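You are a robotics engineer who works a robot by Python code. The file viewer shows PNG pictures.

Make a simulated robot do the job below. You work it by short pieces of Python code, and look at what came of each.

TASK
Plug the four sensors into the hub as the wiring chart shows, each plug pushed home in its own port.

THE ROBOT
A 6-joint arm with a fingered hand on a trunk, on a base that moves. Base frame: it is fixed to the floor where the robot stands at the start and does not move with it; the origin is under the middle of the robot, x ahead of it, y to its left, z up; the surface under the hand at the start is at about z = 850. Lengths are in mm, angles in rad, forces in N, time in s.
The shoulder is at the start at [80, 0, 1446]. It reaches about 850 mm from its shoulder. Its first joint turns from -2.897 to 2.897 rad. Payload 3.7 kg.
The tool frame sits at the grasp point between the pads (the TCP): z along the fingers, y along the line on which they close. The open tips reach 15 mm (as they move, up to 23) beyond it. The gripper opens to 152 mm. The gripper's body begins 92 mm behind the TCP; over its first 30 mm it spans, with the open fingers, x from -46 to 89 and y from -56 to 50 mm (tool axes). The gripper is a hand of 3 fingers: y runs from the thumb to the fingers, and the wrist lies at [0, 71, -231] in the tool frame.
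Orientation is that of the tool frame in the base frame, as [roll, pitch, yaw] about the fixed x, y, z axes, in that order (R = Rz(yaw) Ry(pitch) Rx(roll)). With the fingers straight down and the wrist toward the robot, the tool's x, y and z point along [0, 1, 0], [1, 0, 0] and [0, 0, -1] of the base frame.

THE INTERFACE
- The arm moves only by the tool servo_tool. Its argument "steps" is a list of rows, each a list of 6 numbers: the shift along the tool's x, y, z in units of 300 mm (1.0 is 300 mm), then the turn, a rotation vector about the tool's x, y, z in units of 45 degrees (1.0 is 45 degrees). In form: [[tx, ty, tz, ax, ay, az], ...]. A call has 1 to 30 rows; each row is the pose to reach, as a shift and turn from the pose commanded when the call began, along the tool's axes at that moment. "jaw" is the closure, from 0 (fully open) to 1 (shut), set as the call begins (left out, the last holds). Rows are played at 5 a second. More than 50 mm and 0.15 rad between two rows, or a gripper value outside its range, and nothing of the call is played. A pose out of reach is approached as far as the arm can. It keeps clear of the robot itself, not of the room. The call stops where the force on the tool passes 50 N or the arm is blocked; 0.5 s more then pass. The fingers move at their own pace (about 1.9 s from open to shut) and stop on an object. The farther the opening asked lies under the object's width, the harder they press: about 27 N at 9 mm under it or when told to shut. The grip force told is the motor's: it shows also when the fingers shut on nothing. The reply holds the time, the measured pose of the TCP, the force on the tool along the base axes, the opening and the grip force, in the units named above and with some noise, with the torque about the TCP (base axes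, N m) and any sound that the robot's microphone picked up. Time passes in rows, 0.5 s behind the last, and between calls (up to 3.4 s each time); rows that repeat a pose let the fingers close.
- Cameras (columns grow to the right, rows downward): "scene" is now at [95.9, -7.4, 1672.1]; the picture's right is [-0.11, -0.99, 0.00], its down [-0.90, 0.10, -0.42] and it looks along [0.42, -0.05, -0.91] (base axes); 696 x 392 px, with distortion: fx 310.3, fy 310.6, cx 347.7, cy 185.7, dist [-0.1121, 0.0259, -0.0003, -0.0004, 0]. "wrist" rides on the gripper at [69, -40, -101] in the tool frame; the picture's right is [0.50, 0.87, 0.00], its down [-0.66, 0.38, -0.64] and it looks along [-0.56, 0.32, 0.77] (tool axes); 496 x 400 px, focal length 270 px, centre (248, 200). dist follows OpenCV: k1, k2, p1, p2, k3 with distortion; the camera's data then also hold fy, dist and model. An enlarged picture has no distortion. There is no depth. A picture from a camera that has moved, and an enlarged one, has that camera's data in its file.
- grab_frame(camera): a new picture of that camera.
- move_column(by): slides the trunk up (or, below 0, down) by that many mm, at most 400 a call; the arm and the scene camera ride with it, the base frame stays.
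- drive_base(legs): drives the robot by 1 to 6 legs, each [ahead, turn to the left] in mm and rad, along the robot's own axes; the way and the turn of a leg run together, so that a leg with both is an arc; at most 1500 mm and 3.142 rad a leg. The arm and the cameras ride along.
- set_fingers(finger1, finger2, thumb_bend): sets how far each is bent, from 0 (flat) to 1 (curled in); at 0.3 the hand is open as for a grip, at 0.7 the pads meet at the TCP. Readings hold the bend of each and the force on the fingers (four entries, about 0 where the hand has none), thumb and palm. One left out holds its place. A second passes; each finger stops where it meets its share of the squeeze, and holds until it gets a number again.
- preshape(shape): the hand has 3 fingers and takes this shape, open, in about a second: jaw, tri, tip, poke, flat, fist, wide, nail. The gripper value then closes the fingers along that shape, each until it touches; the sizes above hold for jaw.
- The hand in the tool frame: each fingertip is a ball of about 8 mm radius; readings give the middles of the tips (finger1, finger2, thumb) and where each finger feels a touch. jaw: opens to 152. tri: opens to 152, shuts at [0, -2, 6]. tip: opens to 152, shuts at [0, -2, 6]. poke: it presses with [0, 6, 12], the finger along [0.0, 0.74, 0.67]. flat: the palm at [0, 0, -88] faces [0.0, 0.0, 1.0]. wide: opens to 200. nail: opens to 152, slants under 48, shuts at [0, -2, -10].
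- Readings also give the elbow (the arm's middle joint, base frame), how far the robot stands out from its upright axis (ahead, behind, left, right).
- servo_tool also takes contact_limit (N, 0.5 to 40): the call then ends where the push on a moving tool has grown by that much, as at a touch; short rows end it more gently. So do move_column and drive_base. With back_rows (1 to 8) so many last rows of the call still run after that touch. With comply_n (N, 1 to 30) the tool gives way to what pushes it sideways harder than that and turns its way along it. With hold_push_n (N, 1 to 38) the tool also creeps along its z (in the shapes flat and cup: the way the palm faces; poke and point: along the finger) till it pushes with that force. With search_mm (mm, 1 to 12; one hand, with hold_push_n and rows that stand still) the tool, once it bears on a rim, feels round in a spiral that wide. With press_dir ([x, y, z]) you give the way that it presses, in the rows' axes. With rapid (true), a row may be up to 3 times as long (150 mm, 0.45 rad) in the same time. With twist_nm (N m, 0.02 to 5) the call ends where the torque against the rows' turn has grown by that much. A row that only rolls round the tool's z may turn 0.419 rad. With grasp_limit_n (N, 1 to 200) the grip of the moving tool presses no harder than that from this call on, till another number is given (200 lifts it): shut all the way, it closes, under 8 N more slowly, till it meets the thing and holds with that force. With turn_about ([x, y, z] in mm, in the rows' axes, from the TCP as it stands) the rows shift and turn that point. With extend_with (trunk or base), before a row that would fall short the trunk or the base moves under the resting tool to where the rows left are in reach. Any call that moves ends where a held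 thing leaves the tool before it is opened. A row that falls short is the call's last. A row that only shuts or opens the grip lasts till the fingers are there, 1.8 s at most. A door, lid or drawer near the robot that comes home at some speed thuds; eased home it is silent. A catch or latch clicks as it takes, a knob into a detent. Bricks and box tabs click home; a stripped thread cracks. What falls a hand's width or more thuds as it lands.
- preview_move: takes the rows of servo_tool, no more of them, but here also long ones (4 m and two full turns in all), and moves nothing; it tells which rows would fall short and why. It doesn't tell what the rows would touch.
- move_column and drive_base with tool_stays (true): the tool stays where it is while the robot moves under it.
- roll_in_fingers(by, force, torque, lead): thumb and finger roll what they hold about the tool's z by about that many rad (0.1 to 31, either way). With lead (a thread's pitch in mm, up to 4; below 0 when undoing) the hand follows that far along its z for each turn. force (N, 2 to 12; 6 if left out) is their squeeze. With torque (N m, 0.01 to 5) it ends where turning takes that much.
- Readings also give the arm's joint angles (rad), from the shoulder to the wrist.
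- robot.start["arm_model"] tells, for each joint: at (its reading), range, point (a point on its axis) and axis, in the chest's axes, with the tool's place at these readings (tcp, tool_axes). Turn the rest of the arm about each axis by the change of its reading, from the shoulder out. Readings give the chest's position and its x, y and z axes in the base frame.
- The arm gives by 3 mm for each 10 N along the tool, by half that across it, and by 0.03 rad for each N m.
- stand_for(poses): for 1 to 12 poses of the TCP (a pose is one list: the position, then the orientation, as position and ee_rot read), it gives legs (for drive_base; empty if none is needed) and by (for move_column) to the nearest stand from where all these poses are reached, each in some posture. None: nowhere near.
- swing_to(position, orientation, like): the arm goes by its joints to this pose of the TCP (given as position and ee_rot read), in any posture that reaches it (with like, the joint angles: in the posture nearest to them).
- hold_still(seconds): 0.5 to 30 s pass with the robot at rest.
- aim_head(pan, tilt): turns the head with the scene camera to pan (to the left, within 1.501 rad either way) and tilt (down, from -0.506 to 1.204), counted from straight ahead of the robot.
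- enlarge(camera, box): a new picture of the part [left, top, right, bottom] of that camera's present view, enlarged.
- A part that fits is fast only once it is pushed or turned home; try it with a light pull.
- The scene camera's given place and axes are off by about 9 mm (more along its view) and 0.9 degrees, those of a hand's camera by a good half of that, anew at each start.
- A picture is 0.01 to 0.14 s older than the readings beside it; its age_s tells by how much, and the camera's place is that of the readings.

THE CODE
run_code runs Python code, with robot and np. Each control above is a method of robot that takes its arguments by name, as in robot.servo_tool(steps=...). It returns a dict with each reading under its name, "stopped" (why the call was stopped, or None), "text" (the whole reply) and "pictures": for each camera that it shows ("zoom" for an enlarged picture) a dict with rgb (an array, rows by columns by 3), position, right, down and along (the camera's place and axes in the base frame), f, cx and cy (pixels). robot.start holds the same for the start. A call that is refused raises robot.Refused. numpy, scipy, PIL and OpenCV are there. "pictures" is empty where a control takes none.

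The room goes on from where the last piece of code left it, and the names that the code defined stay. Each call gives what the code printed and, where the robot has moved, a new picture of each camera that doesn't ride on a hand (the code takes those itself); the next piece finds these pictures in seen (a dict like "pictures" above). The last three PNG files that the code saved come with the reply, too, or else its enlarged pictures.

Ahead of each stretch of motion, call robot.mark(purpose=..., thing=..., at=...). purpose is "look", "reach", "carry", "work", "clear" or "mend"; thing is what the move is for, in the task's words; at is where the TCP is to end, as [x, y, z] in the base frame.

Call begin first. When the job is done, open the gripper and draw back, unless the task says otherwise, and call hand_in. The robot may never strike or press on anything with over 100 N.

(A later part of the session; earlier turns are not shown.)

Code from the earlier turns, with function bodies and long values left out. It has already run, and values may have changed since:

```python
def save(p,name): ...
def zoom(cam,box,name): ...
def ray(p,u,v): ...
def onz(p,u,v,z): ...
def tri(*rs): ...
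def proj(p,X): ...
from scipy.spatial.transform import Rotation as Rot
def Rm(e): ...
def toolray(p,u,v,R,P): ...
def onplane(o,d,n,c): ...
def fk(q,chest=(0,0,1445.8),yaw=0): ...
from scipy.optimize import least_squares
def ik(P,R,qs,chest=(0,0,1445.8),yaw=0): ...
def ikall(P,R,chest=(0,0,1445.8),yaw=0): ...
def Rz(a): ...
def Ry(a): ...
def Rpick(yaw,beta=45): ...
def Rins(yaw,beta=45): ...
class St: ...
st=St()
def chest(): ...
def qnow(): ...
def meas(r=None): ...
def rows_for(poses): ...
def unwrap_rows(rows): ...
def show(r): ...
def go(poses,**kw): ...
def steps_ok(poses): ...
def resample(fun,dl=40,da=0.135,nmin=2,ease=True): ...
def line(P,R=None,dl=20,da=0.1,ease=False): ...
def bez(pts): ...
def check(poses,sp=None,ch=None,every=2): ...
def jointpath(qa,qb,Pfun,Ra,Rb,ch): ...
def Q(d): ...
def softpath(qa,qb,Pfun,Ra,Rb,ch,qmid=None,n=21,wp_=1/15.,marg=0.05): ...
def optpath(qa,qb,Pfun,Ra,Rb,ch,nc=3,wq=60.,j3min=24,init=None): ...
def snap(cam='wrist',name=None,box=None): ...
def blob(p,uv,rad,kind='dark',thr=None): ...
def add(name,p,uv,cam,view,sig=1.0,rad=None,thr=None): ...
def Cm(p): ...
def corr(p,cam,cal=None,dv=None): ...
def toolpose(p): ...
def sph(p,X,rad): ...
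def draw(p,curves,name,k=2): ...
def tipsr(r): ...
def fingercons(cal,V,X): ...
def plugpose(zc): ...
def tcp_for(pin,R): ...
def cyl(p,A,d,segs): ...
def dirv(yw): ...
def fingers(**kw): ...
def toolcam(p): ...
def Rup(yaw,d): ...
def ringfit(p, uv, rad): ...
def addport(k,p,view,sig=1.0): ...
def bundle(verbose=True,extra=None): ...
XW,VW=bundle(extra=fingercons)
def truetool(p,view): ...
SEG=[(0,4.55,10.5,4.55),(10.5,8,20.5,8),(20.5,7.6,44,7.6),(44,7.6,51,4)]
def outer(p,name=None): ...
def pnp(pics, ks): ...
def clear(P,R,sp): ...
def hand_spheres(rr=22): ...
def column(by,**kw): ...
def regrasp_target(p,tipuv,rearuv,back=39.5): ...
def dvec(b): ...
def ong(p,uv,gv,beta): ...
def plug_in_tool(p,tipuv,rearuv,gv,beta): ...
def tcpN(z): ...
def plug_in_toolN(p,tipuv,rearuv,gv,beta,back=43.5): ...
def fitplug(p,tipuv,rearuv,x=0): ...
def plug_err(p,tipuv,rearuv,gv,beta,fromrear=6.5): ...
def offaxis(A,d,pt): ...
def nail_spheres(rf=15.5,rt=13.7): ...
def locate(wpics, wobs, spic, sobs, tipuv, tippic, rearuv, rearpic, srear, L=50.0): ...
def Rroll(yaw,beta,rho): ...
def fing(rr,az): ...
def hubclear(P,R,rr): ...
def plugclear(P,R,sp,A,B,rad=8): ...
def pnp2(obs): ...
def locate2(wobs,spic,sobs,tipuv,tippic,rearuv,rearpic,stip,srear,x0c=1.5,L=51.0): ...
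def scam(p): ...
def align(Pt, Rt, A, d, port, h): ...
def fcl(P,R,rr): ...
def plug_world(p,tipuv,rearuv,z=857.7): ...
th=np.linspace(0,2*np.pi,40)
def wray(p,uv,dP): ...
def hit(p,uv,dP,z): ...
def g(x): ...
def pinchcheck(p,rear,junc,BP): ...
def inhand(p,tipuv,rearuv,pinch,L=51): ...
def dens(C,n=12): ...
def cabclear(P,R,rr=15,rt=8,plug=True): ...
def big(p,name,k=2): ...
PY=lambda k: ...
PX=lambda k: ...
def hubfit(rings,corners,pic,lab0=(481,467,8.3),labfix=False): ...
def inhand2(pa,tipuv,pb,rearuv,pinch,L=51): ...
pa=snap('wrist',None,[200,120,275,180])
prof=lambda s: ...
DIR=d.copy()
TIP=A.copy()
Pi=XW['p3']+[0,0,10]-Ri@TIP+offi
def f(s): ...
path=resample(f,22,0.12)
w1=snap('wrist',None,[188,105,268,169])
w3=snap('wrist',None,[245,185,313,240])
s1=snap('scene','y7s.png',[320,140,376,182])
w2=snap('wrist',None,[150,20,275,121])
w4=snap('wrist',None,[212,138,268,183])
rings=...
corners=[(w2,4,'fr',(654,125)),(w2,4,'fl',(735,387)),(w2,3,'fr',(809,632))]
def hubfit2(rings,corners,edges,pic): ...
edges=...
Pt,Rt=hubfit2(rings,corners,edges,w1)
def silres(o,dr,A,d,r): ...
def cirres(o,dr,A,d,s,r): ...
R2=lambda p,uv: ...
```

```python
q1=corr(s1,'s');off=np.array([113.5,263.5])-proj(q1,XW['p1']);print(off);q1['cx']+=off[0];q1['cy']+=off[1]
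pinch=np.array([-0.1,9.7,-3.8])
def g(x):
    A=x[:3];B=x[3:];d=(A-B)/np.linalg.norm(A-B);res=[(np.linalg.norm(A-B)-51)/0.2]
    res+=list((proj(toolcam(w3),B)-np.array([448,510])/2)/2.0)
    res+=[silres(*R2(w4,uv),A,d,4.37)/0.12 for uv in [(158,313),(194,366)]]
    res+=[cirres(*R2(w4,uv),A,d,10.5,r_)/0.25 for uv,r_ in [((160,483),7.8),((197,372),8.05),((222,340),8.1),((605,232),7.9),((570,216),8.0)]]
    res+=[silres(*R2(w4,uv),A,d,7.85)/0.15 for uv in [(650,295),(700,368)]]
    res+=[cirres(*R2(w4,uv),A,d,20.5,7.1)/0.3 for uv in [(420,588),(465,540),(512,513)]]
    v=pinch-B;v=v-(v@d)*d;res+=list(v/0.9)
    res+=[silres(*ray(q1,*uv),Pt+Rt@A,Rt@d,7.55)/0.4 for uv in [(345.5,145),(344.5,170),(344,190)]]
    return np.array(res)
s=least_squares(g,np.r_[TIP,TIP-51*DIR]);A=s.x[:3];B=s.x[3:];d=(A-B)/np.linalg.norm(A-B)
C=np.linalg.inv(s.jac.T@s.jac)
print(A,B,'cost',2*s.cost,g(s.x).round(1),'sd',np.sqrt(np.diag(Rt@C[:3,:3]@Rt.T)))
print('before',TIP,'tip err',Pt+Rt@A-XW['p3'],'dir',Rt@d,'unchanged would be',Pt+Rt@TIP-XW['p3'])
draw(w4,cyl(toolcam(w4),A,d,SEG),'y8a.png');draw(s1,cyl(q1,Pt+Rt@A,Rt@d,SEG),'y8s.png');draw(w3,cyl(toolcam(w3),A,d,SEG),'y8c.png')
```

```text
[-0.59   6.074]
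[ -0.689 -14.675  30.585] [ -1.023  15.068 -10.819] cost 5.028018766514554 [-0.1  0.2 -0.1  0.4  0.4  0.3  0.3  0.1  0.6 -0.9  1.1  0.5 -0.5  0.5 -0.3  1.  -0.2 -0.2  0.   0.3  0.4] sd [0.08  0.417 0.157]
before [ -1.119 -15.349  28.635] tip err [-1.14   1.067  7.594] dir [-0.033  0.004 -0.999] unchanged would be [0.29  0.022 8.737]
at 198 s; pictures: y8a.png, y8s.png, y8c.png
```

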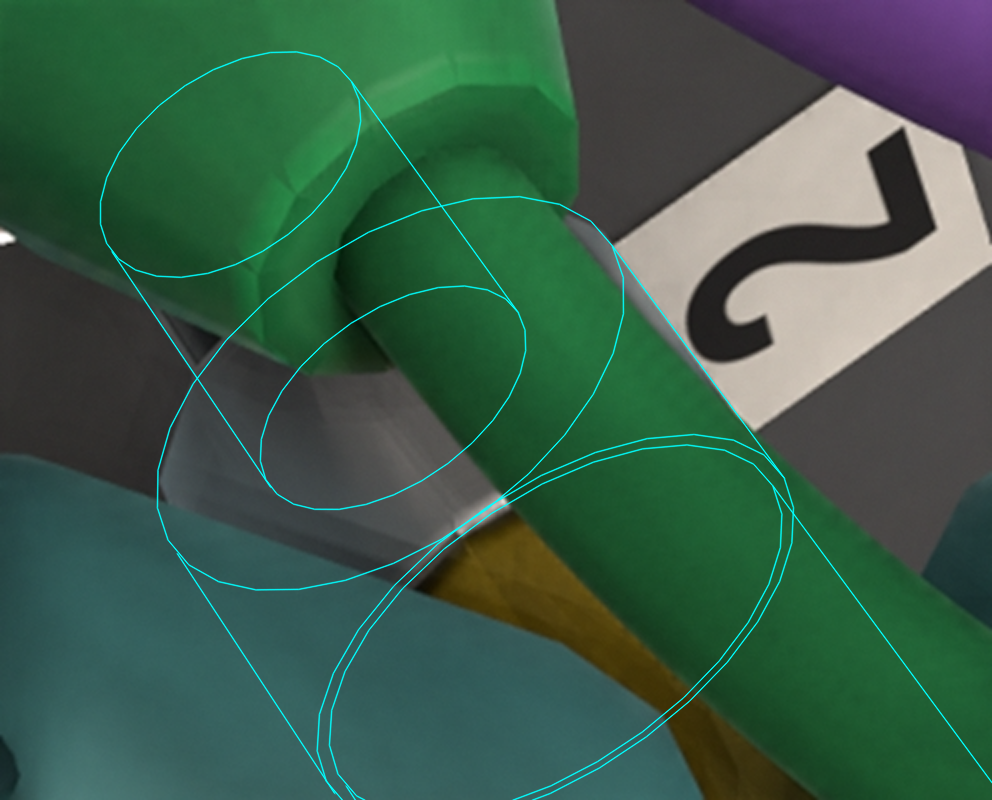

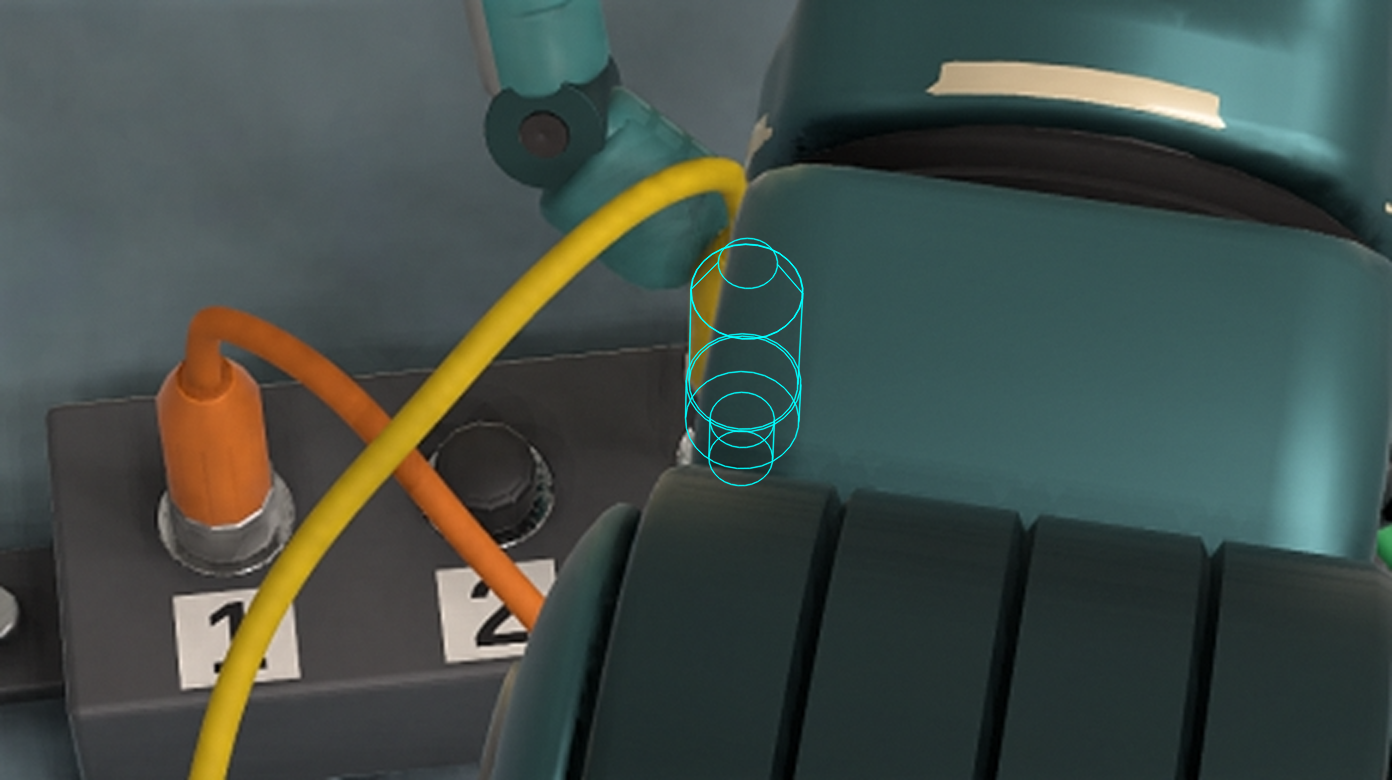

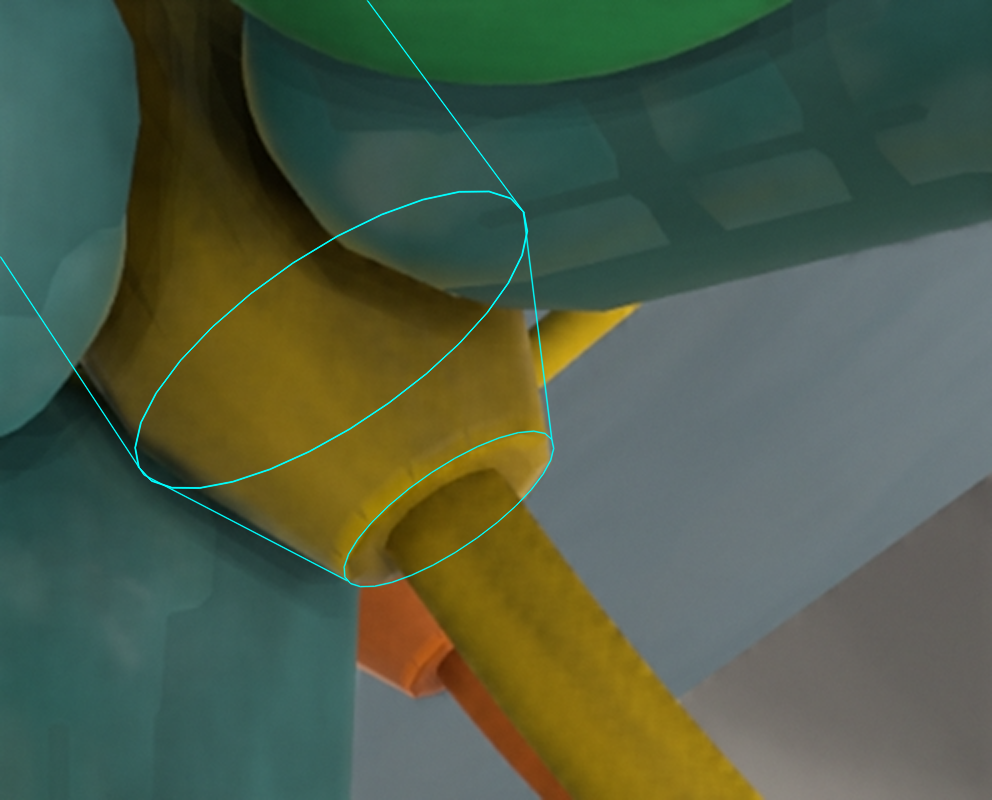

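```python
Pa,Ra=align(Pt,Rt,A,d,'p3',0);TIP=A.copy();DIR=d.copy();print(Pa)
robot.mark(purpose='carry',thing='yellow plug (B1) into port 3',at=(Pa-[0,0,3]).round(1).tolist())
r=go([(Pa+[0,0,4.5],Ra),(Pa+[0,0,2],Ra),(Pa+[0,0,0],Ra),(Pa+[0,0,-1.5],Ra),(Pa+[0,0,-3],Ra)],contact_limit=3.5)
w1=snap('wrist',None,[188,115,268,179]);big(w1,'y9a.png');s1=snap('scene','y9s.png',[320,140,376,182]);pw=snap('wrist','y9w.png')
```

```text
[495.083 -73.246 914.132]
t 199.2 | stopped stopped in row 5: the force on the tool changed by as much as was asked; the commanded pose now lies on the row's line, as far along as the tool got | position [494.4, -71.5, 910.8] | ee_rot [2.509, -0.003, -2.46] | ft_force [-0.8, -0.6, 0.1] | torque [-0.01, 0.03, -0.01] | gripper_width 8.0 | finger_force 14.9 | bend [0.72, 0.72, 0.92] | finger forces [13.0, 12.7, 0.0, 0.1, 9.7, 0.0] | fingertips [[14.3, 7.5, -8.8], [-14.0, 8.4, -9.2], [0.4, -5.8, -12.8]] | q [  16.   34.   67.   -2.  -98. -145.] chest [0.7, -0.2, 1386.9]
   touch [[7.1, 10.0, -3.3], [-7.4, 10.5, -3.4], [0.9, 0.6, -5.0]]
   joints allow a turn about the tool's z of [1.047, -0.524]
   stopped in row 5 the force on the tool changed by as much as was asked; the commanded pose now lies on the row's line, as far along as the tool got
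at 199 s; pictures: scene, y9a.png, y9s.png, y9w.png
```

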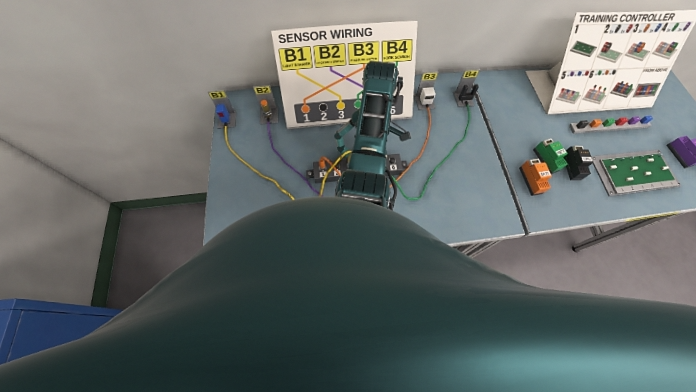

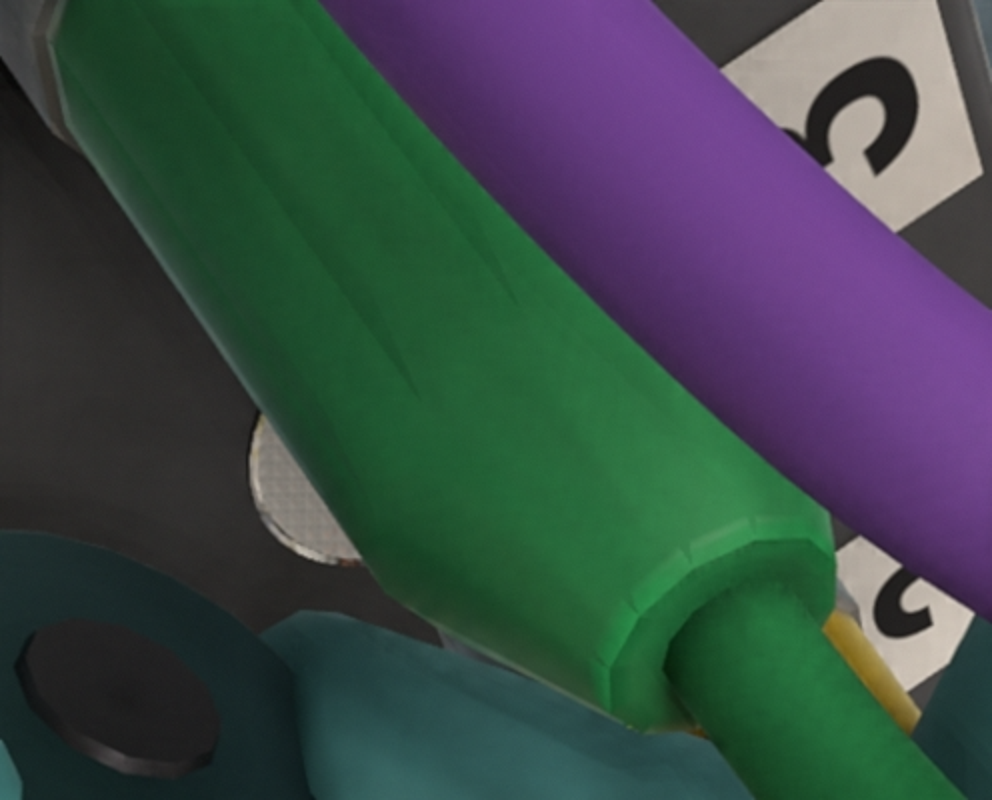

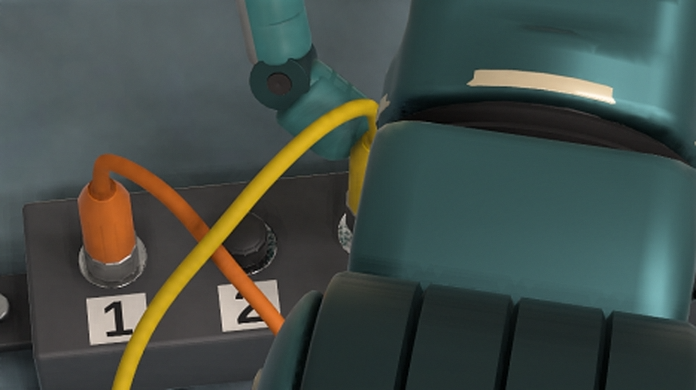

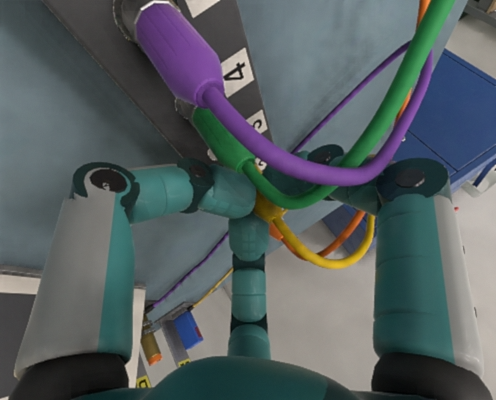

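```python
w2=snap('wrist',None,[165,30,290,131]);big(w2,'y10b.png');w3=snap('wrist',None,[245,185,313,240]);big(w3,'y10c.png')
s2=snap('scene',None,[338,148,358,163]);big(s2,'y10s.png')
```

```text
at 199 s; pictures: y10b.png, y10c.png, y10s.png
```

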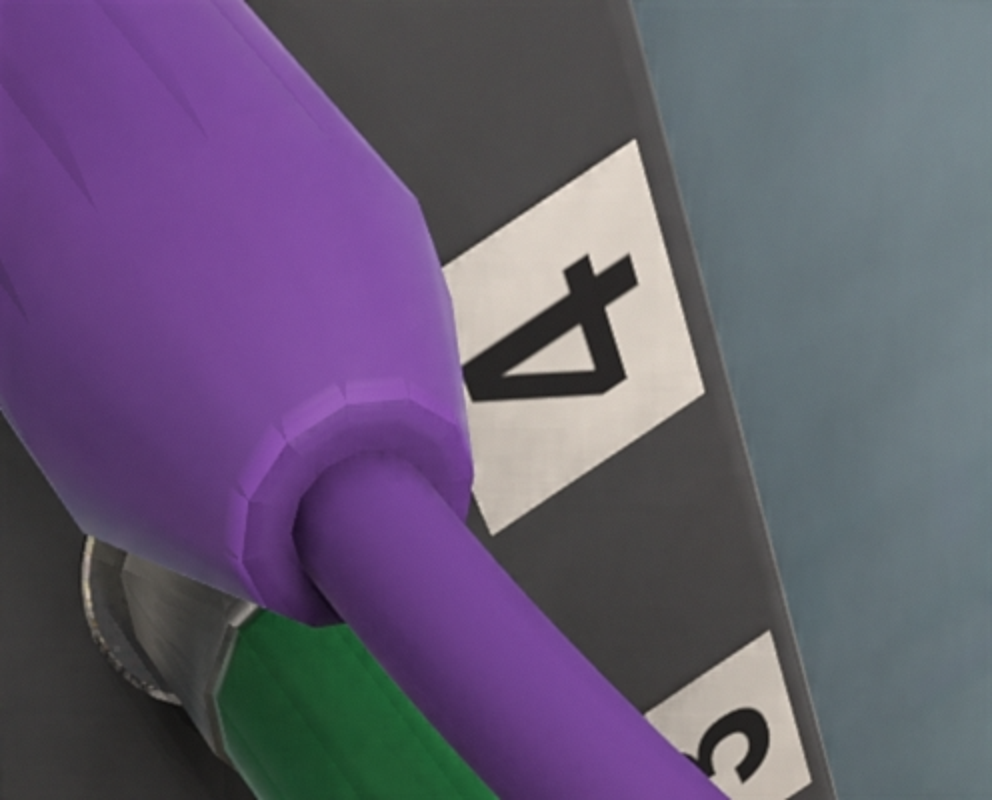

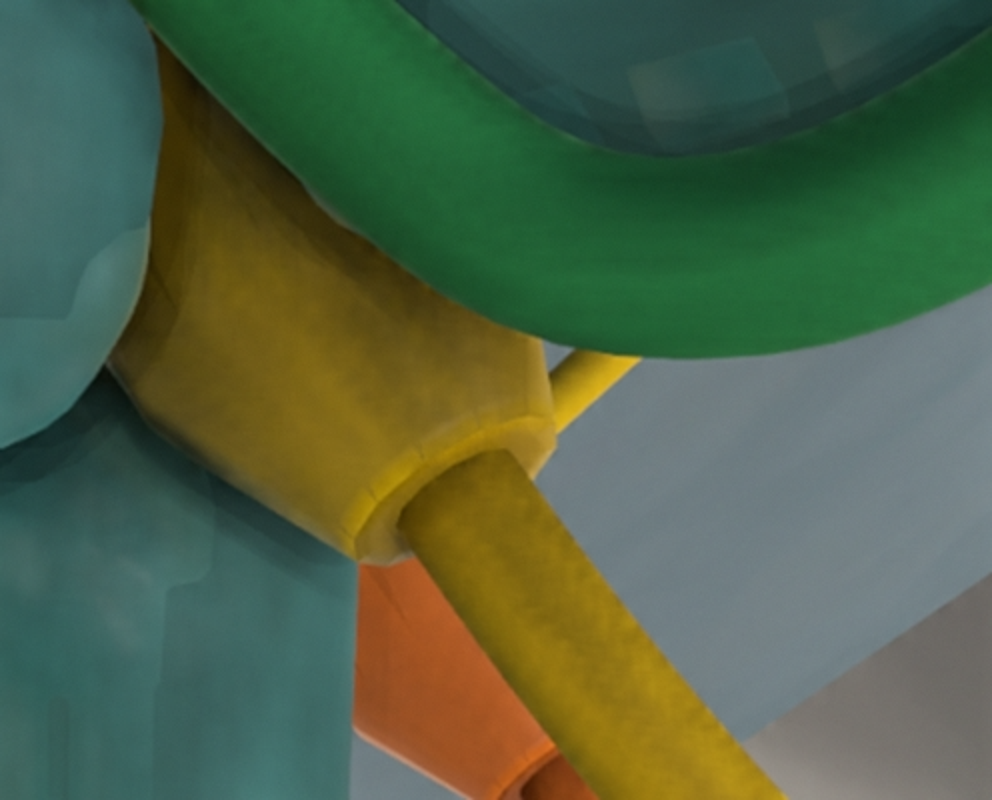

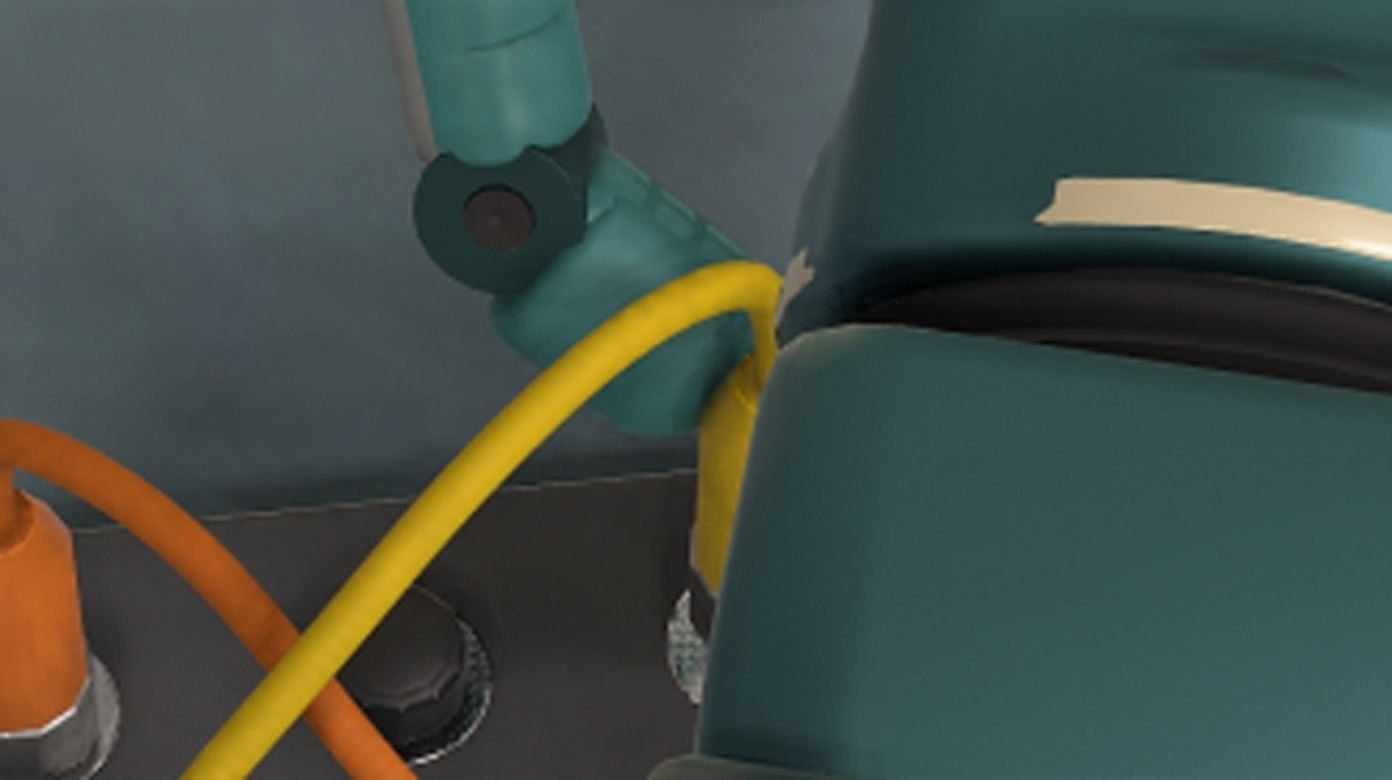

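```python
rings=[(w1,3,[(260,412),(248,460),(255,505),(285,545),(325,563),(358,563)]),(w2,4,[(86,538),(81,580),(92,632),(125,678),(160,700),(180,704)])]
corners=[(w2,4,'fr',(636,139)),(w2,4,'fl',(705,393)),(w2,4,'bl',(493,536)),(w2,3,'fr',(770,630)),(w2,3,'fl',(812,781)),(w1,3,'fl',(983,174))]
edges=[(w2,4,'r',(443,266)),(w1,3,'r',(722,67)),(w1,3,'l',(897,232)),(w1,2,'r',(840,551))]
Pt2,Rt2=hubfit2(rings,corners,edges,w1);print(Pt2,'moved',Pt2-Pt,'tip if unchanged',Pt2+Rt2@TIP-XW['p3'])
q1=corr(s1,'s');off=np.array([113.5,263.5])-proj(q1,XW['p1']);q1['cx']+=off[0];q1['cy']+=off[1]
q2=corr(s2,'s');q2['cx']+=off[0]*s2['f']/s1['f'];q2['cy']+=off[1]*s2['f']/s1['f']
pinch=np.array([-0.1,10,-3.5])
def g(x):
    A=x[:3];B=x[3:];d=(A-B)/np.linalg.norm(A-B);res=[(np.linalg.norm(A-B)-51)/0.2]
    res+=list((proj(toolcam(w3),B)-np.array([456,491])/2)/2.0)
    res+=[cirres(*R2(w1,uv),A,d,10.5,r_)/0.3 for uv,r_ in [((441,632),7.8)]]
    res+=[silres(*R2(w1,uv),A,d,r_)/0.15 for uv,r_ in [((845,590),7.85),((872,640),7.45),((915,705),7.45)]]
    res+=[cirres(*R2(w1,uv),A,d,20.5,7.1)/0.3 for uv in [(838,614)]]
    v=pinch-B;v=v-(v@d)*d;res+=list(v/0.9)
    res+=[silres(*R2(q2,uv),Pt2+Rt2@A,Rt2@d,r_)/0.4 for uv,r_ in [((698,440),7.55),((696,510),7.55),((691,560),7.9),((690,600),7.9)]]
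    res+=list((A-TIP)/3)
    return np.array(res)
s=least_squares(g,np.r_[TIP,TIP-51*DIR]);A=s.x[:3];B=s.x[3:];d=(A-B)/np.linalg.norm(A-B)
C=np.linalg.inv(s.jac.T@s.jac)
print(A,B,'cost',2*s.cost,g(s.x).round(1),'sd',np.sqrt(np.diag(Rt2@C[:3,:3]@Rt2.T)))
print('tip err',Pt2+Rt2@A-XW['p3'],'dir',Rt2@d)
draw(w1,cyl(toolcam(w1),A,d,SEG),'y11a.png');draw(s2,cyl(q2,Pt2+Rt2@A,Rt2@d,SEG)+[([proj(q2,XW['p3']+9.9*np.array([np.cos(t),np.sin(t),0])) for t in th],(255,0,255))],'y11s.png')
```

```text
hubfit [ 1.365 -4.126 -0.438] [-0.064 -0.262  0.088] cost 8.4 sd [0.093 0.178 0.184] [ 0.1  0.4  0.1  0.1  0.1 -1.5  0.2  0.  -0.3  0.   0.7 -0.1 -0.  -0.2 -0.   0.2 -0.3  1.4  0.2 -0.4 -0.3 -0.5  0.4 -0.1 -0.3 -0.2  0.2  1.   0.3 -1.  -0.1
 -0.3 -0.3 -0.3]
[496.685 -76.143 911.925] moved [ 0.04  -1.592 -6.928] tip if unchanged [-0.22  -0.666  0.547]
[  2.891 -17.305  29.162] [-1.725 15.927 -9.049] cost 36.45236180951845 [-0.7 -0.3  0.8  0.1 -0.8  0.  -0.6  1.2  1.  -0.6 -0.7  3.9  0.7 -1.5 -3.2  1.2 -0.9 -0.5] sd [0.207 0.727 0.362]
tip err [-1.122 -5.225  0.152] dir [-0.013 -0.125 -0.992]
at 199 s; pictures: y11a.png, y11s.png
```

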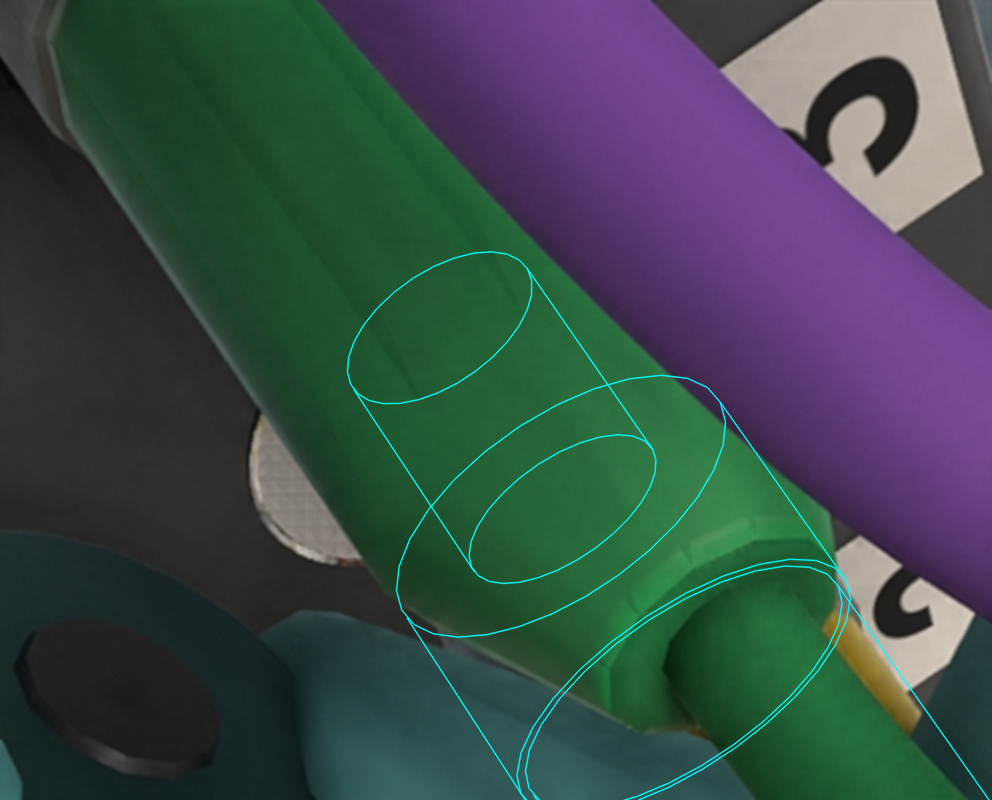

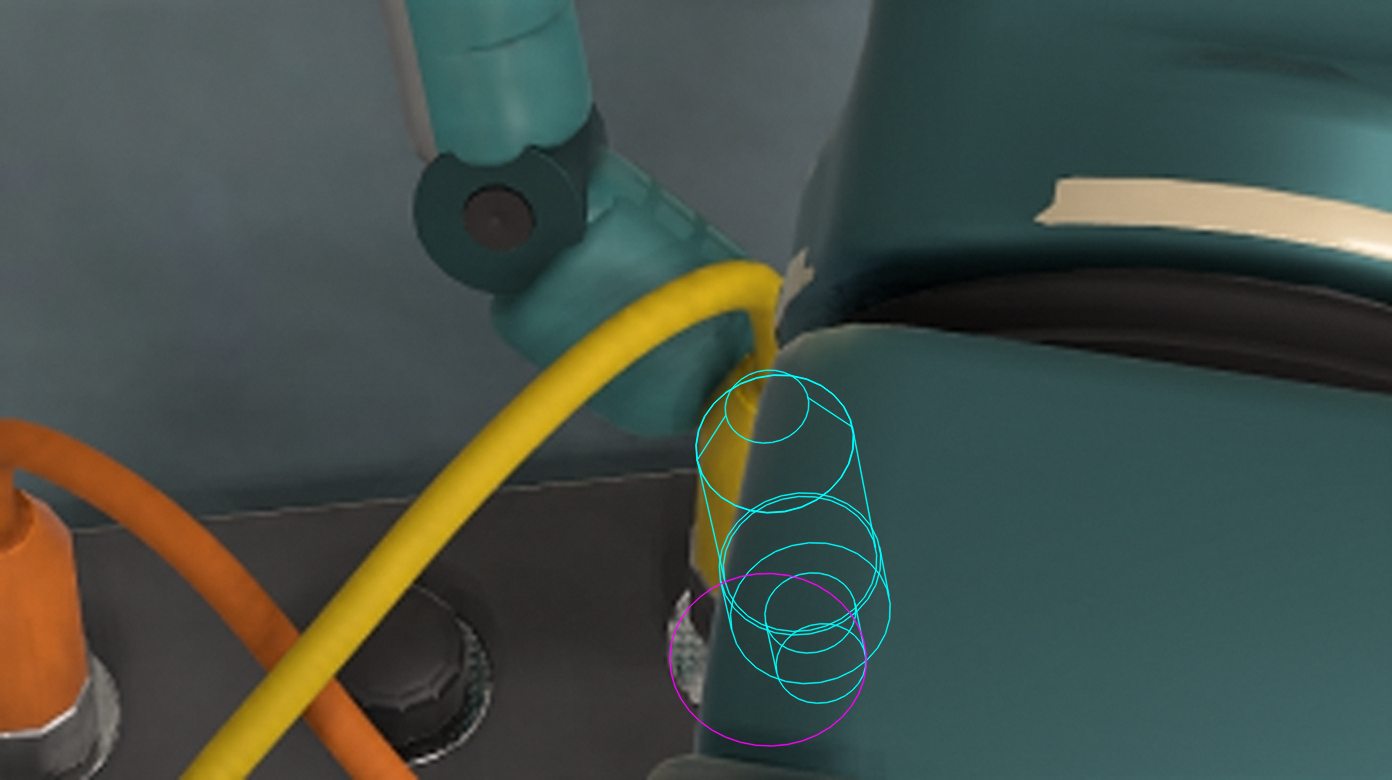

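```python
def g(x):
    A=x[:3];B=x[3:];d=(A-B)/np.linalg.norm(A-B);res=[(np.linalg.norm(A-B)-51)/0.2]
    res+=list((proj(toolcam(w3),B)-np.array([456,491])/2)/2.0)
    res+=[cirres(*R2(w1,uv),A,d,10.5,r_)/0.3 for uv,r_ in [((441,632),7.8)]]
    res+=[silres(*R2(w1,uv),A,d,r_)/0.15 for uv,r_ in [((845,590),7.85),((872,640),7.45),((915,705),7.45)]]
    res+=[cirres(*R2(w1,uv),A,d,20.5,7.1)/0.3 for uv in [(838,614)]]
    v=pinch-B;v=v-(v@d)*d;res+=list(v/0.9)
    res+=[silres(*ray(q2,*(np.array(uv)/2+0.25)),Pt2+Rt2@A,Rt2@d,r_)/0.3 for uv,r_ in [((698,440),7.55),((696,510),7.55),((691,560),7.9),((690,600),7.9)]]
    res+=list((A-TIP)/3)
    return np.array(res)
s=least_squares(g,np.r_[TIP,TIP-51*DIR]);A=s.x[:3];B=s.x[3:];d=(A-B)/np.linalg.norm(A-B)
C=np.linalg.inv(s.jac.T@s.jac)
print(A,B,'cost',2*s.cost,g(s.x).round(1),'sd',np.sqrt(np.diag(Rt2@C[:3,:3]@Rt2.T)))
print('tip err',Pt2+Rt2@A-XW['p3'],'dir',Rt2@d)
draw(w1,cyl(toolcam(w1),A,d,SEG)+[([proj(toolcam(w1),Rt2.T@(XW['p3']+rr*np.array([np.cos(t),np.sin(t),0])-Pt2)) for t in th],(255,0,255)) for rr in (5.2,9.9)],'y11a.png');draw(s2,cyl(q2,Pt2+Rt2@A,Rt2@d,SEG)+[([proj(q2,XW['p3']+9.9*np.array([np.cos(t),np.sin(t),0])) for t in th],(255,0,255))],'y11s.png')
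```

```text
[ -0.361 -13.575  32.034] [-0.936 15.361 -9.919] cost 3.03951212185917 [-0.2 -0.   0.2 -0.7 -0.3  0.4 -0.4 -0.3  0.8 -0.7 -0.5  0.4  0.1 -0.  -0.2  0.1  0.4  0.5] sd [0.17  0.382 0.259]
tip err [-1.573  0.477  0.018] dir [-0.022  0.012 -1.   ]
at 199 s; pictures: y11a.png, y11s.png
```

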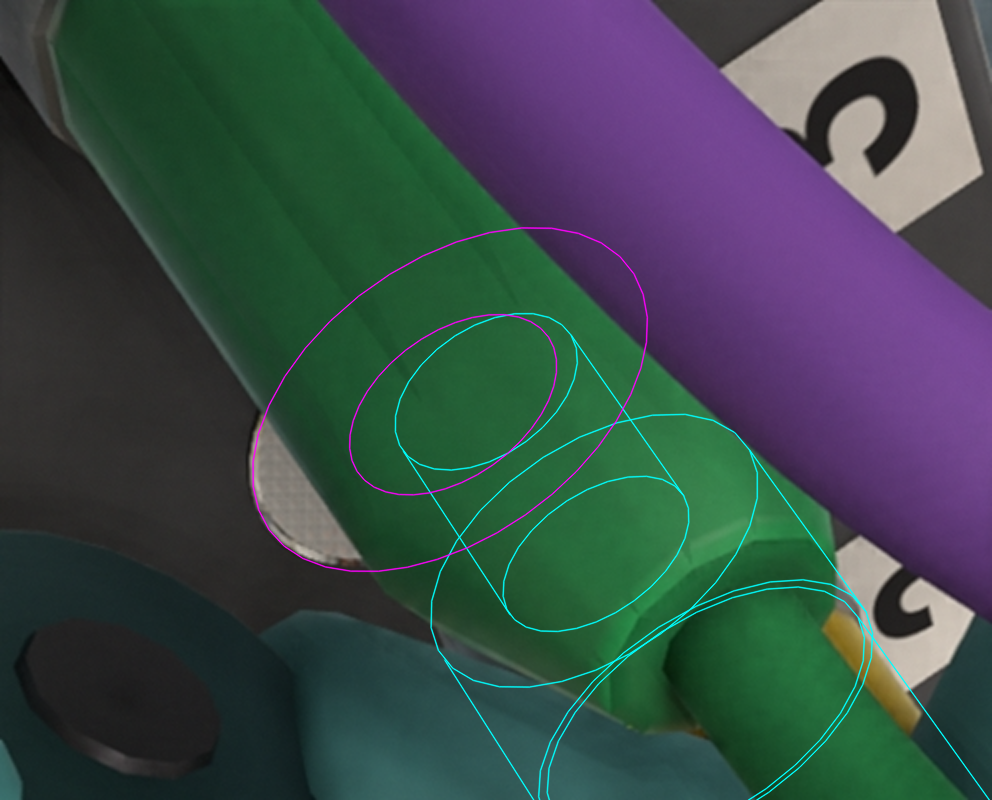

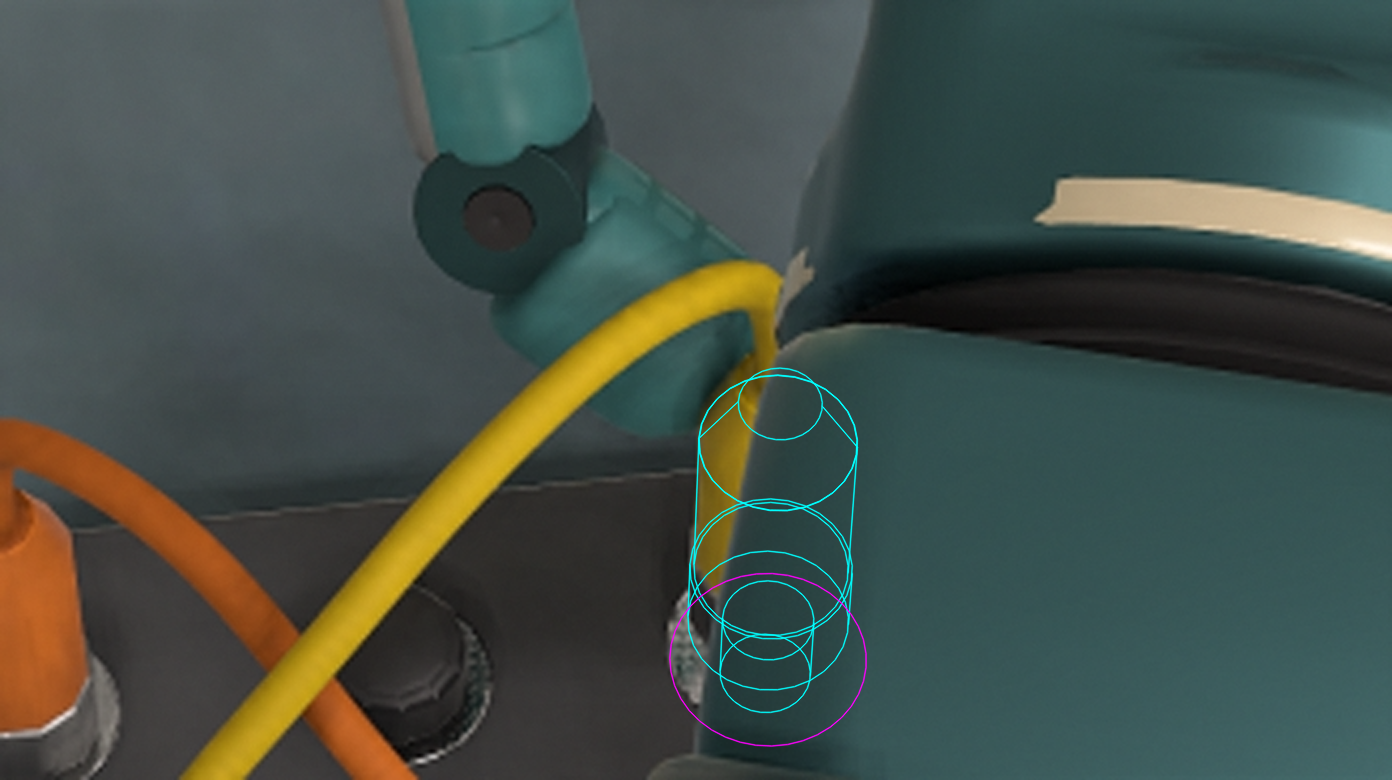

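```python
st.P=Pa.copy();st.R=Ra;P0=st.P.copy();sh=np.array([1.5,-0.4,0])
Pa=P0+sh
r=go([(P0+sh*0.6+[0,0,0.6],Ra),(Pa+[0,0,0.6],Ra),(Pa+[0,0,-0.8],Ra),(Pa+[0,0,-2.2],Ra),(Pa+[0,0,-3.6],Ra)],contact_limit=8)
w1=snap('wrist',None,[188,115,268,179]);big(w1,'y12a.png');w2=snap('wrist',None,[165,30,290,131]);big(w2,'y12b.png');w3=snap('wrist',None,[245,185,313,240]);big(w3,'y12c.png');s2=snap('scene',None,[338,148,358,163])
```

```text
t 200.6 | stopped None | position [495.2, -70.8, 909.7] | ee_rot [2.509, -0.001, -2.461] | ft_force [-0.9, 0.2, 2.8] | torque [-0.03, -0.01, 0.03] | gripper_width 7.7 | finger_force 15.0 | bend [0.72, 0.72, 0.94] | finger forces [12.8, 12.7, 0.1, 0.1, 9.3, 0.0] | fingertips [[14.3, 7.5, -8.8], [-14.0, 8.4, -9.2], [-0.2, -5.3, -15.1]] | q [  16.   34.   66.   -2.  -98. -145.] chest [0.0, -0.0, 1387.0]
   touch [[7.4, 9.4, -2.2], [-7.6, 9.8, -2.3], [0.1, 2.2, -6.2]]
   joints allow a turn about the tool's z of [1.047, -0.524]
at 201 s; pictures: scene, y12a.png, y12b.png, y12c.png
```

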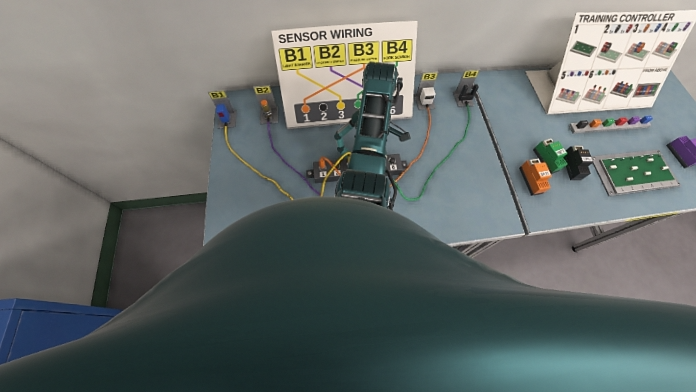

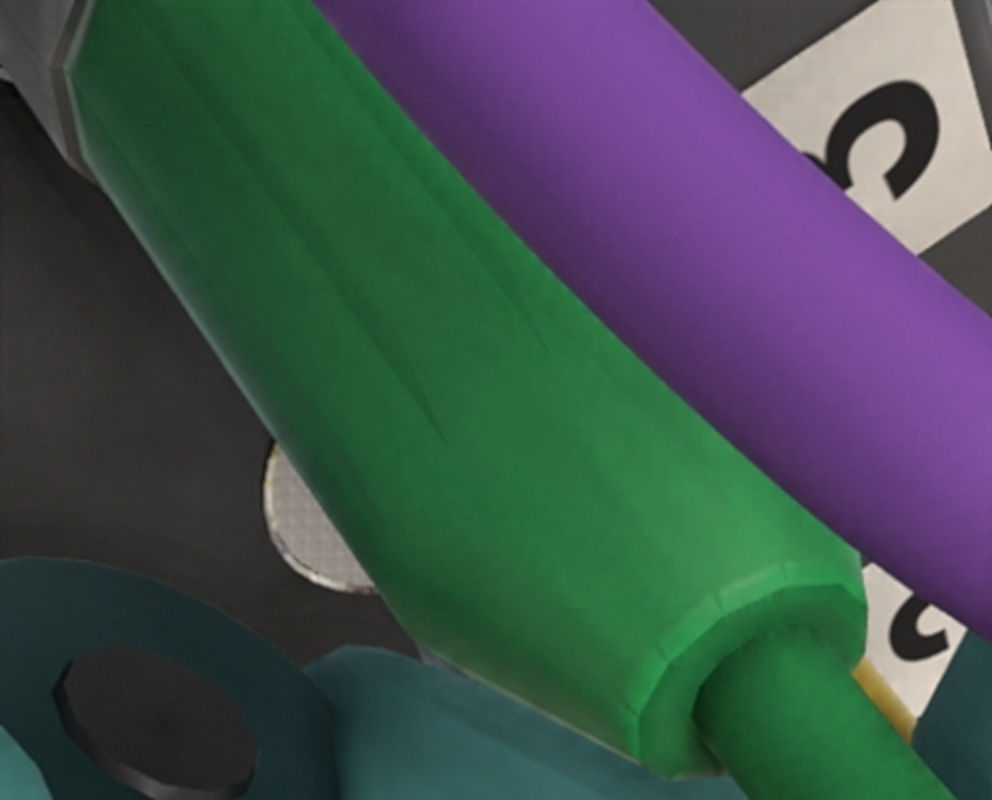

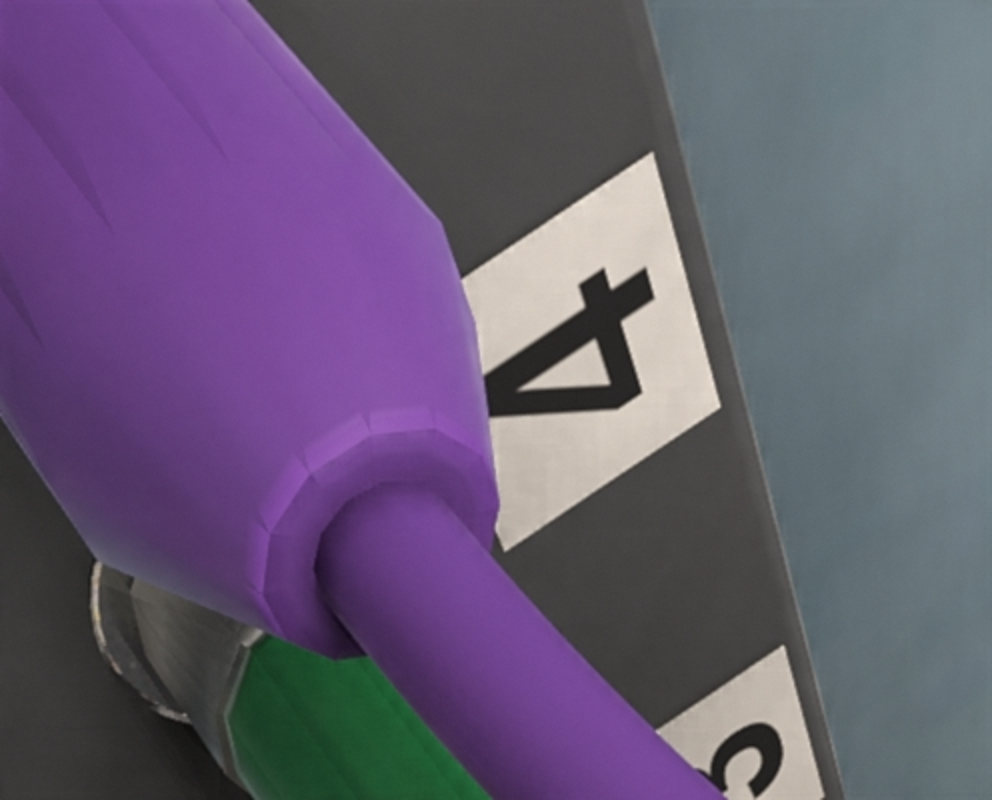

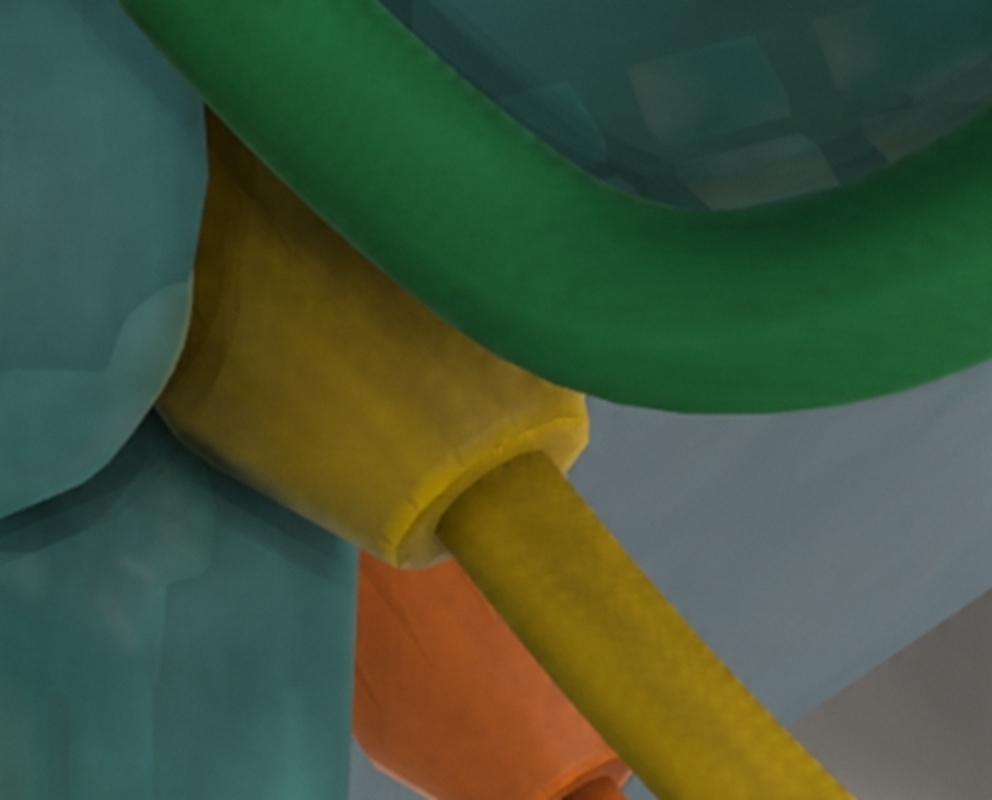

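```python
rings=[(w1,3,[(276,440),(262,490),(270,535),(300,573),(340,591),(375,592)]),(w2,4,[(96,560),(89,600),(100,652),(133,697),(168,718),(188,723)])]
corners=[(w2,4,'fr',(653,152)),(w2,4,'fl',(721,408)),(w2,4,'bl',(504,552)),(w2,3,'fr',(783,646))]
edges=[(w2,4,'r',(463,278)),(w1,3,'r',(742,92)),(w1,3,'l',(920,254)),(w1,3,'f',(970,90)),(w1,2,'r',(868,566))]
Pt3,Rt3=hubfit2(rings,corners,edges,w1);print(Pt3,'moved',Pt3-Pt2)
big(s2,'y13s.png')
pinch=np.array([-0.1,9.8,-2.3]);A0=A.copy()
def g(x):
    A=x[:3];B=x[3:];d=(A-B)/np.linalg.norm(A-B);res=[(np.linalg.norm(A-B)-51)/0.2]
    res+=list((proj(toolcam(w3),B)-np.array([493,494])/2)/2.0)
    res+=[cirres(*R2(w1,uv),A,d,10.5,r_)/0.3 for uv,r_ in [((420,650),7.8)]]
    res+=[silres(*R2(w1,uv),A,d,r_)/0.15 for uv,r_ in [((872,660),7.45),((912,720),7.45)]]
    v=pinch-B;v=v-(v@d)*d;res+=list(v/1.0)
    res+=list((A-A0)/2.5)
    return np.array(res)
s=least_squares(g,np.r_[A0,A0-51*d]);A=s.x[:3];B=s.x[3:];d=(A-B)/np.linalg.norm(A-B)
C=np.linalg.inv(s.jac.T@s.jac)
print(A,B,'cost',2*s.cost,g(s.x).round(1),'sd',np.sqrt(np.diag(Rt3@C[:3,:3]@Rt3.T)))
print('tip err',Pt3+Rt3@A-XW['p3'],'dir',Rt3@d,'rear',Pt3+Rt3@B-XW['p3'])
draw(w1,cyl(toolcam(w1),A,d,SEG)+[([proj(toolcam(w1),Rt3.T@(XW['p3']+rr*np.array([np.cos(t),np.sin(t),0])-Pt3)) for t in th],(255,0,255)) for rr in (5.2,9.9)],'y13a.png')
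```

```text
hubfit [ 1.138 -4.159 -0.001] [-0.07  -0.287  0.063] cost 7.3 sd [0.093 0.182 0.182] [-0.5  0.2 -0.3 -0.4 -0.2 -1.2 -0.2  0.5  0.2  0.2  0.4  0.  -0.3 -0.5 -0.5  0.3  0.1  0.5  0.2 -0.3 -0.3 -0.1  0.5  1.2  0.4  0.3 -1.  -0.  -0.3 -0.4 -0.4]
[496.529 -75.651 909.837] moved [-0.156  0.493 -2.088]
[ -1.509 -14.231  30.427] [  0.092  16.023 -10.611] cost 2.423148693096606 [ 0.  -0.1  0.   0.1  0.8 -1.   0.1 -0.1 -0.  -0.5 -0.3 -0.6] sd [0.228 0.961 0.476]
tip err [ 0.045  0.562 -1.146] dir [ 0.03   0.015 -0.999] rear [-1.465 -0.184 49.837]
at 201 s; pictures: y13s.png, y13a.png
```

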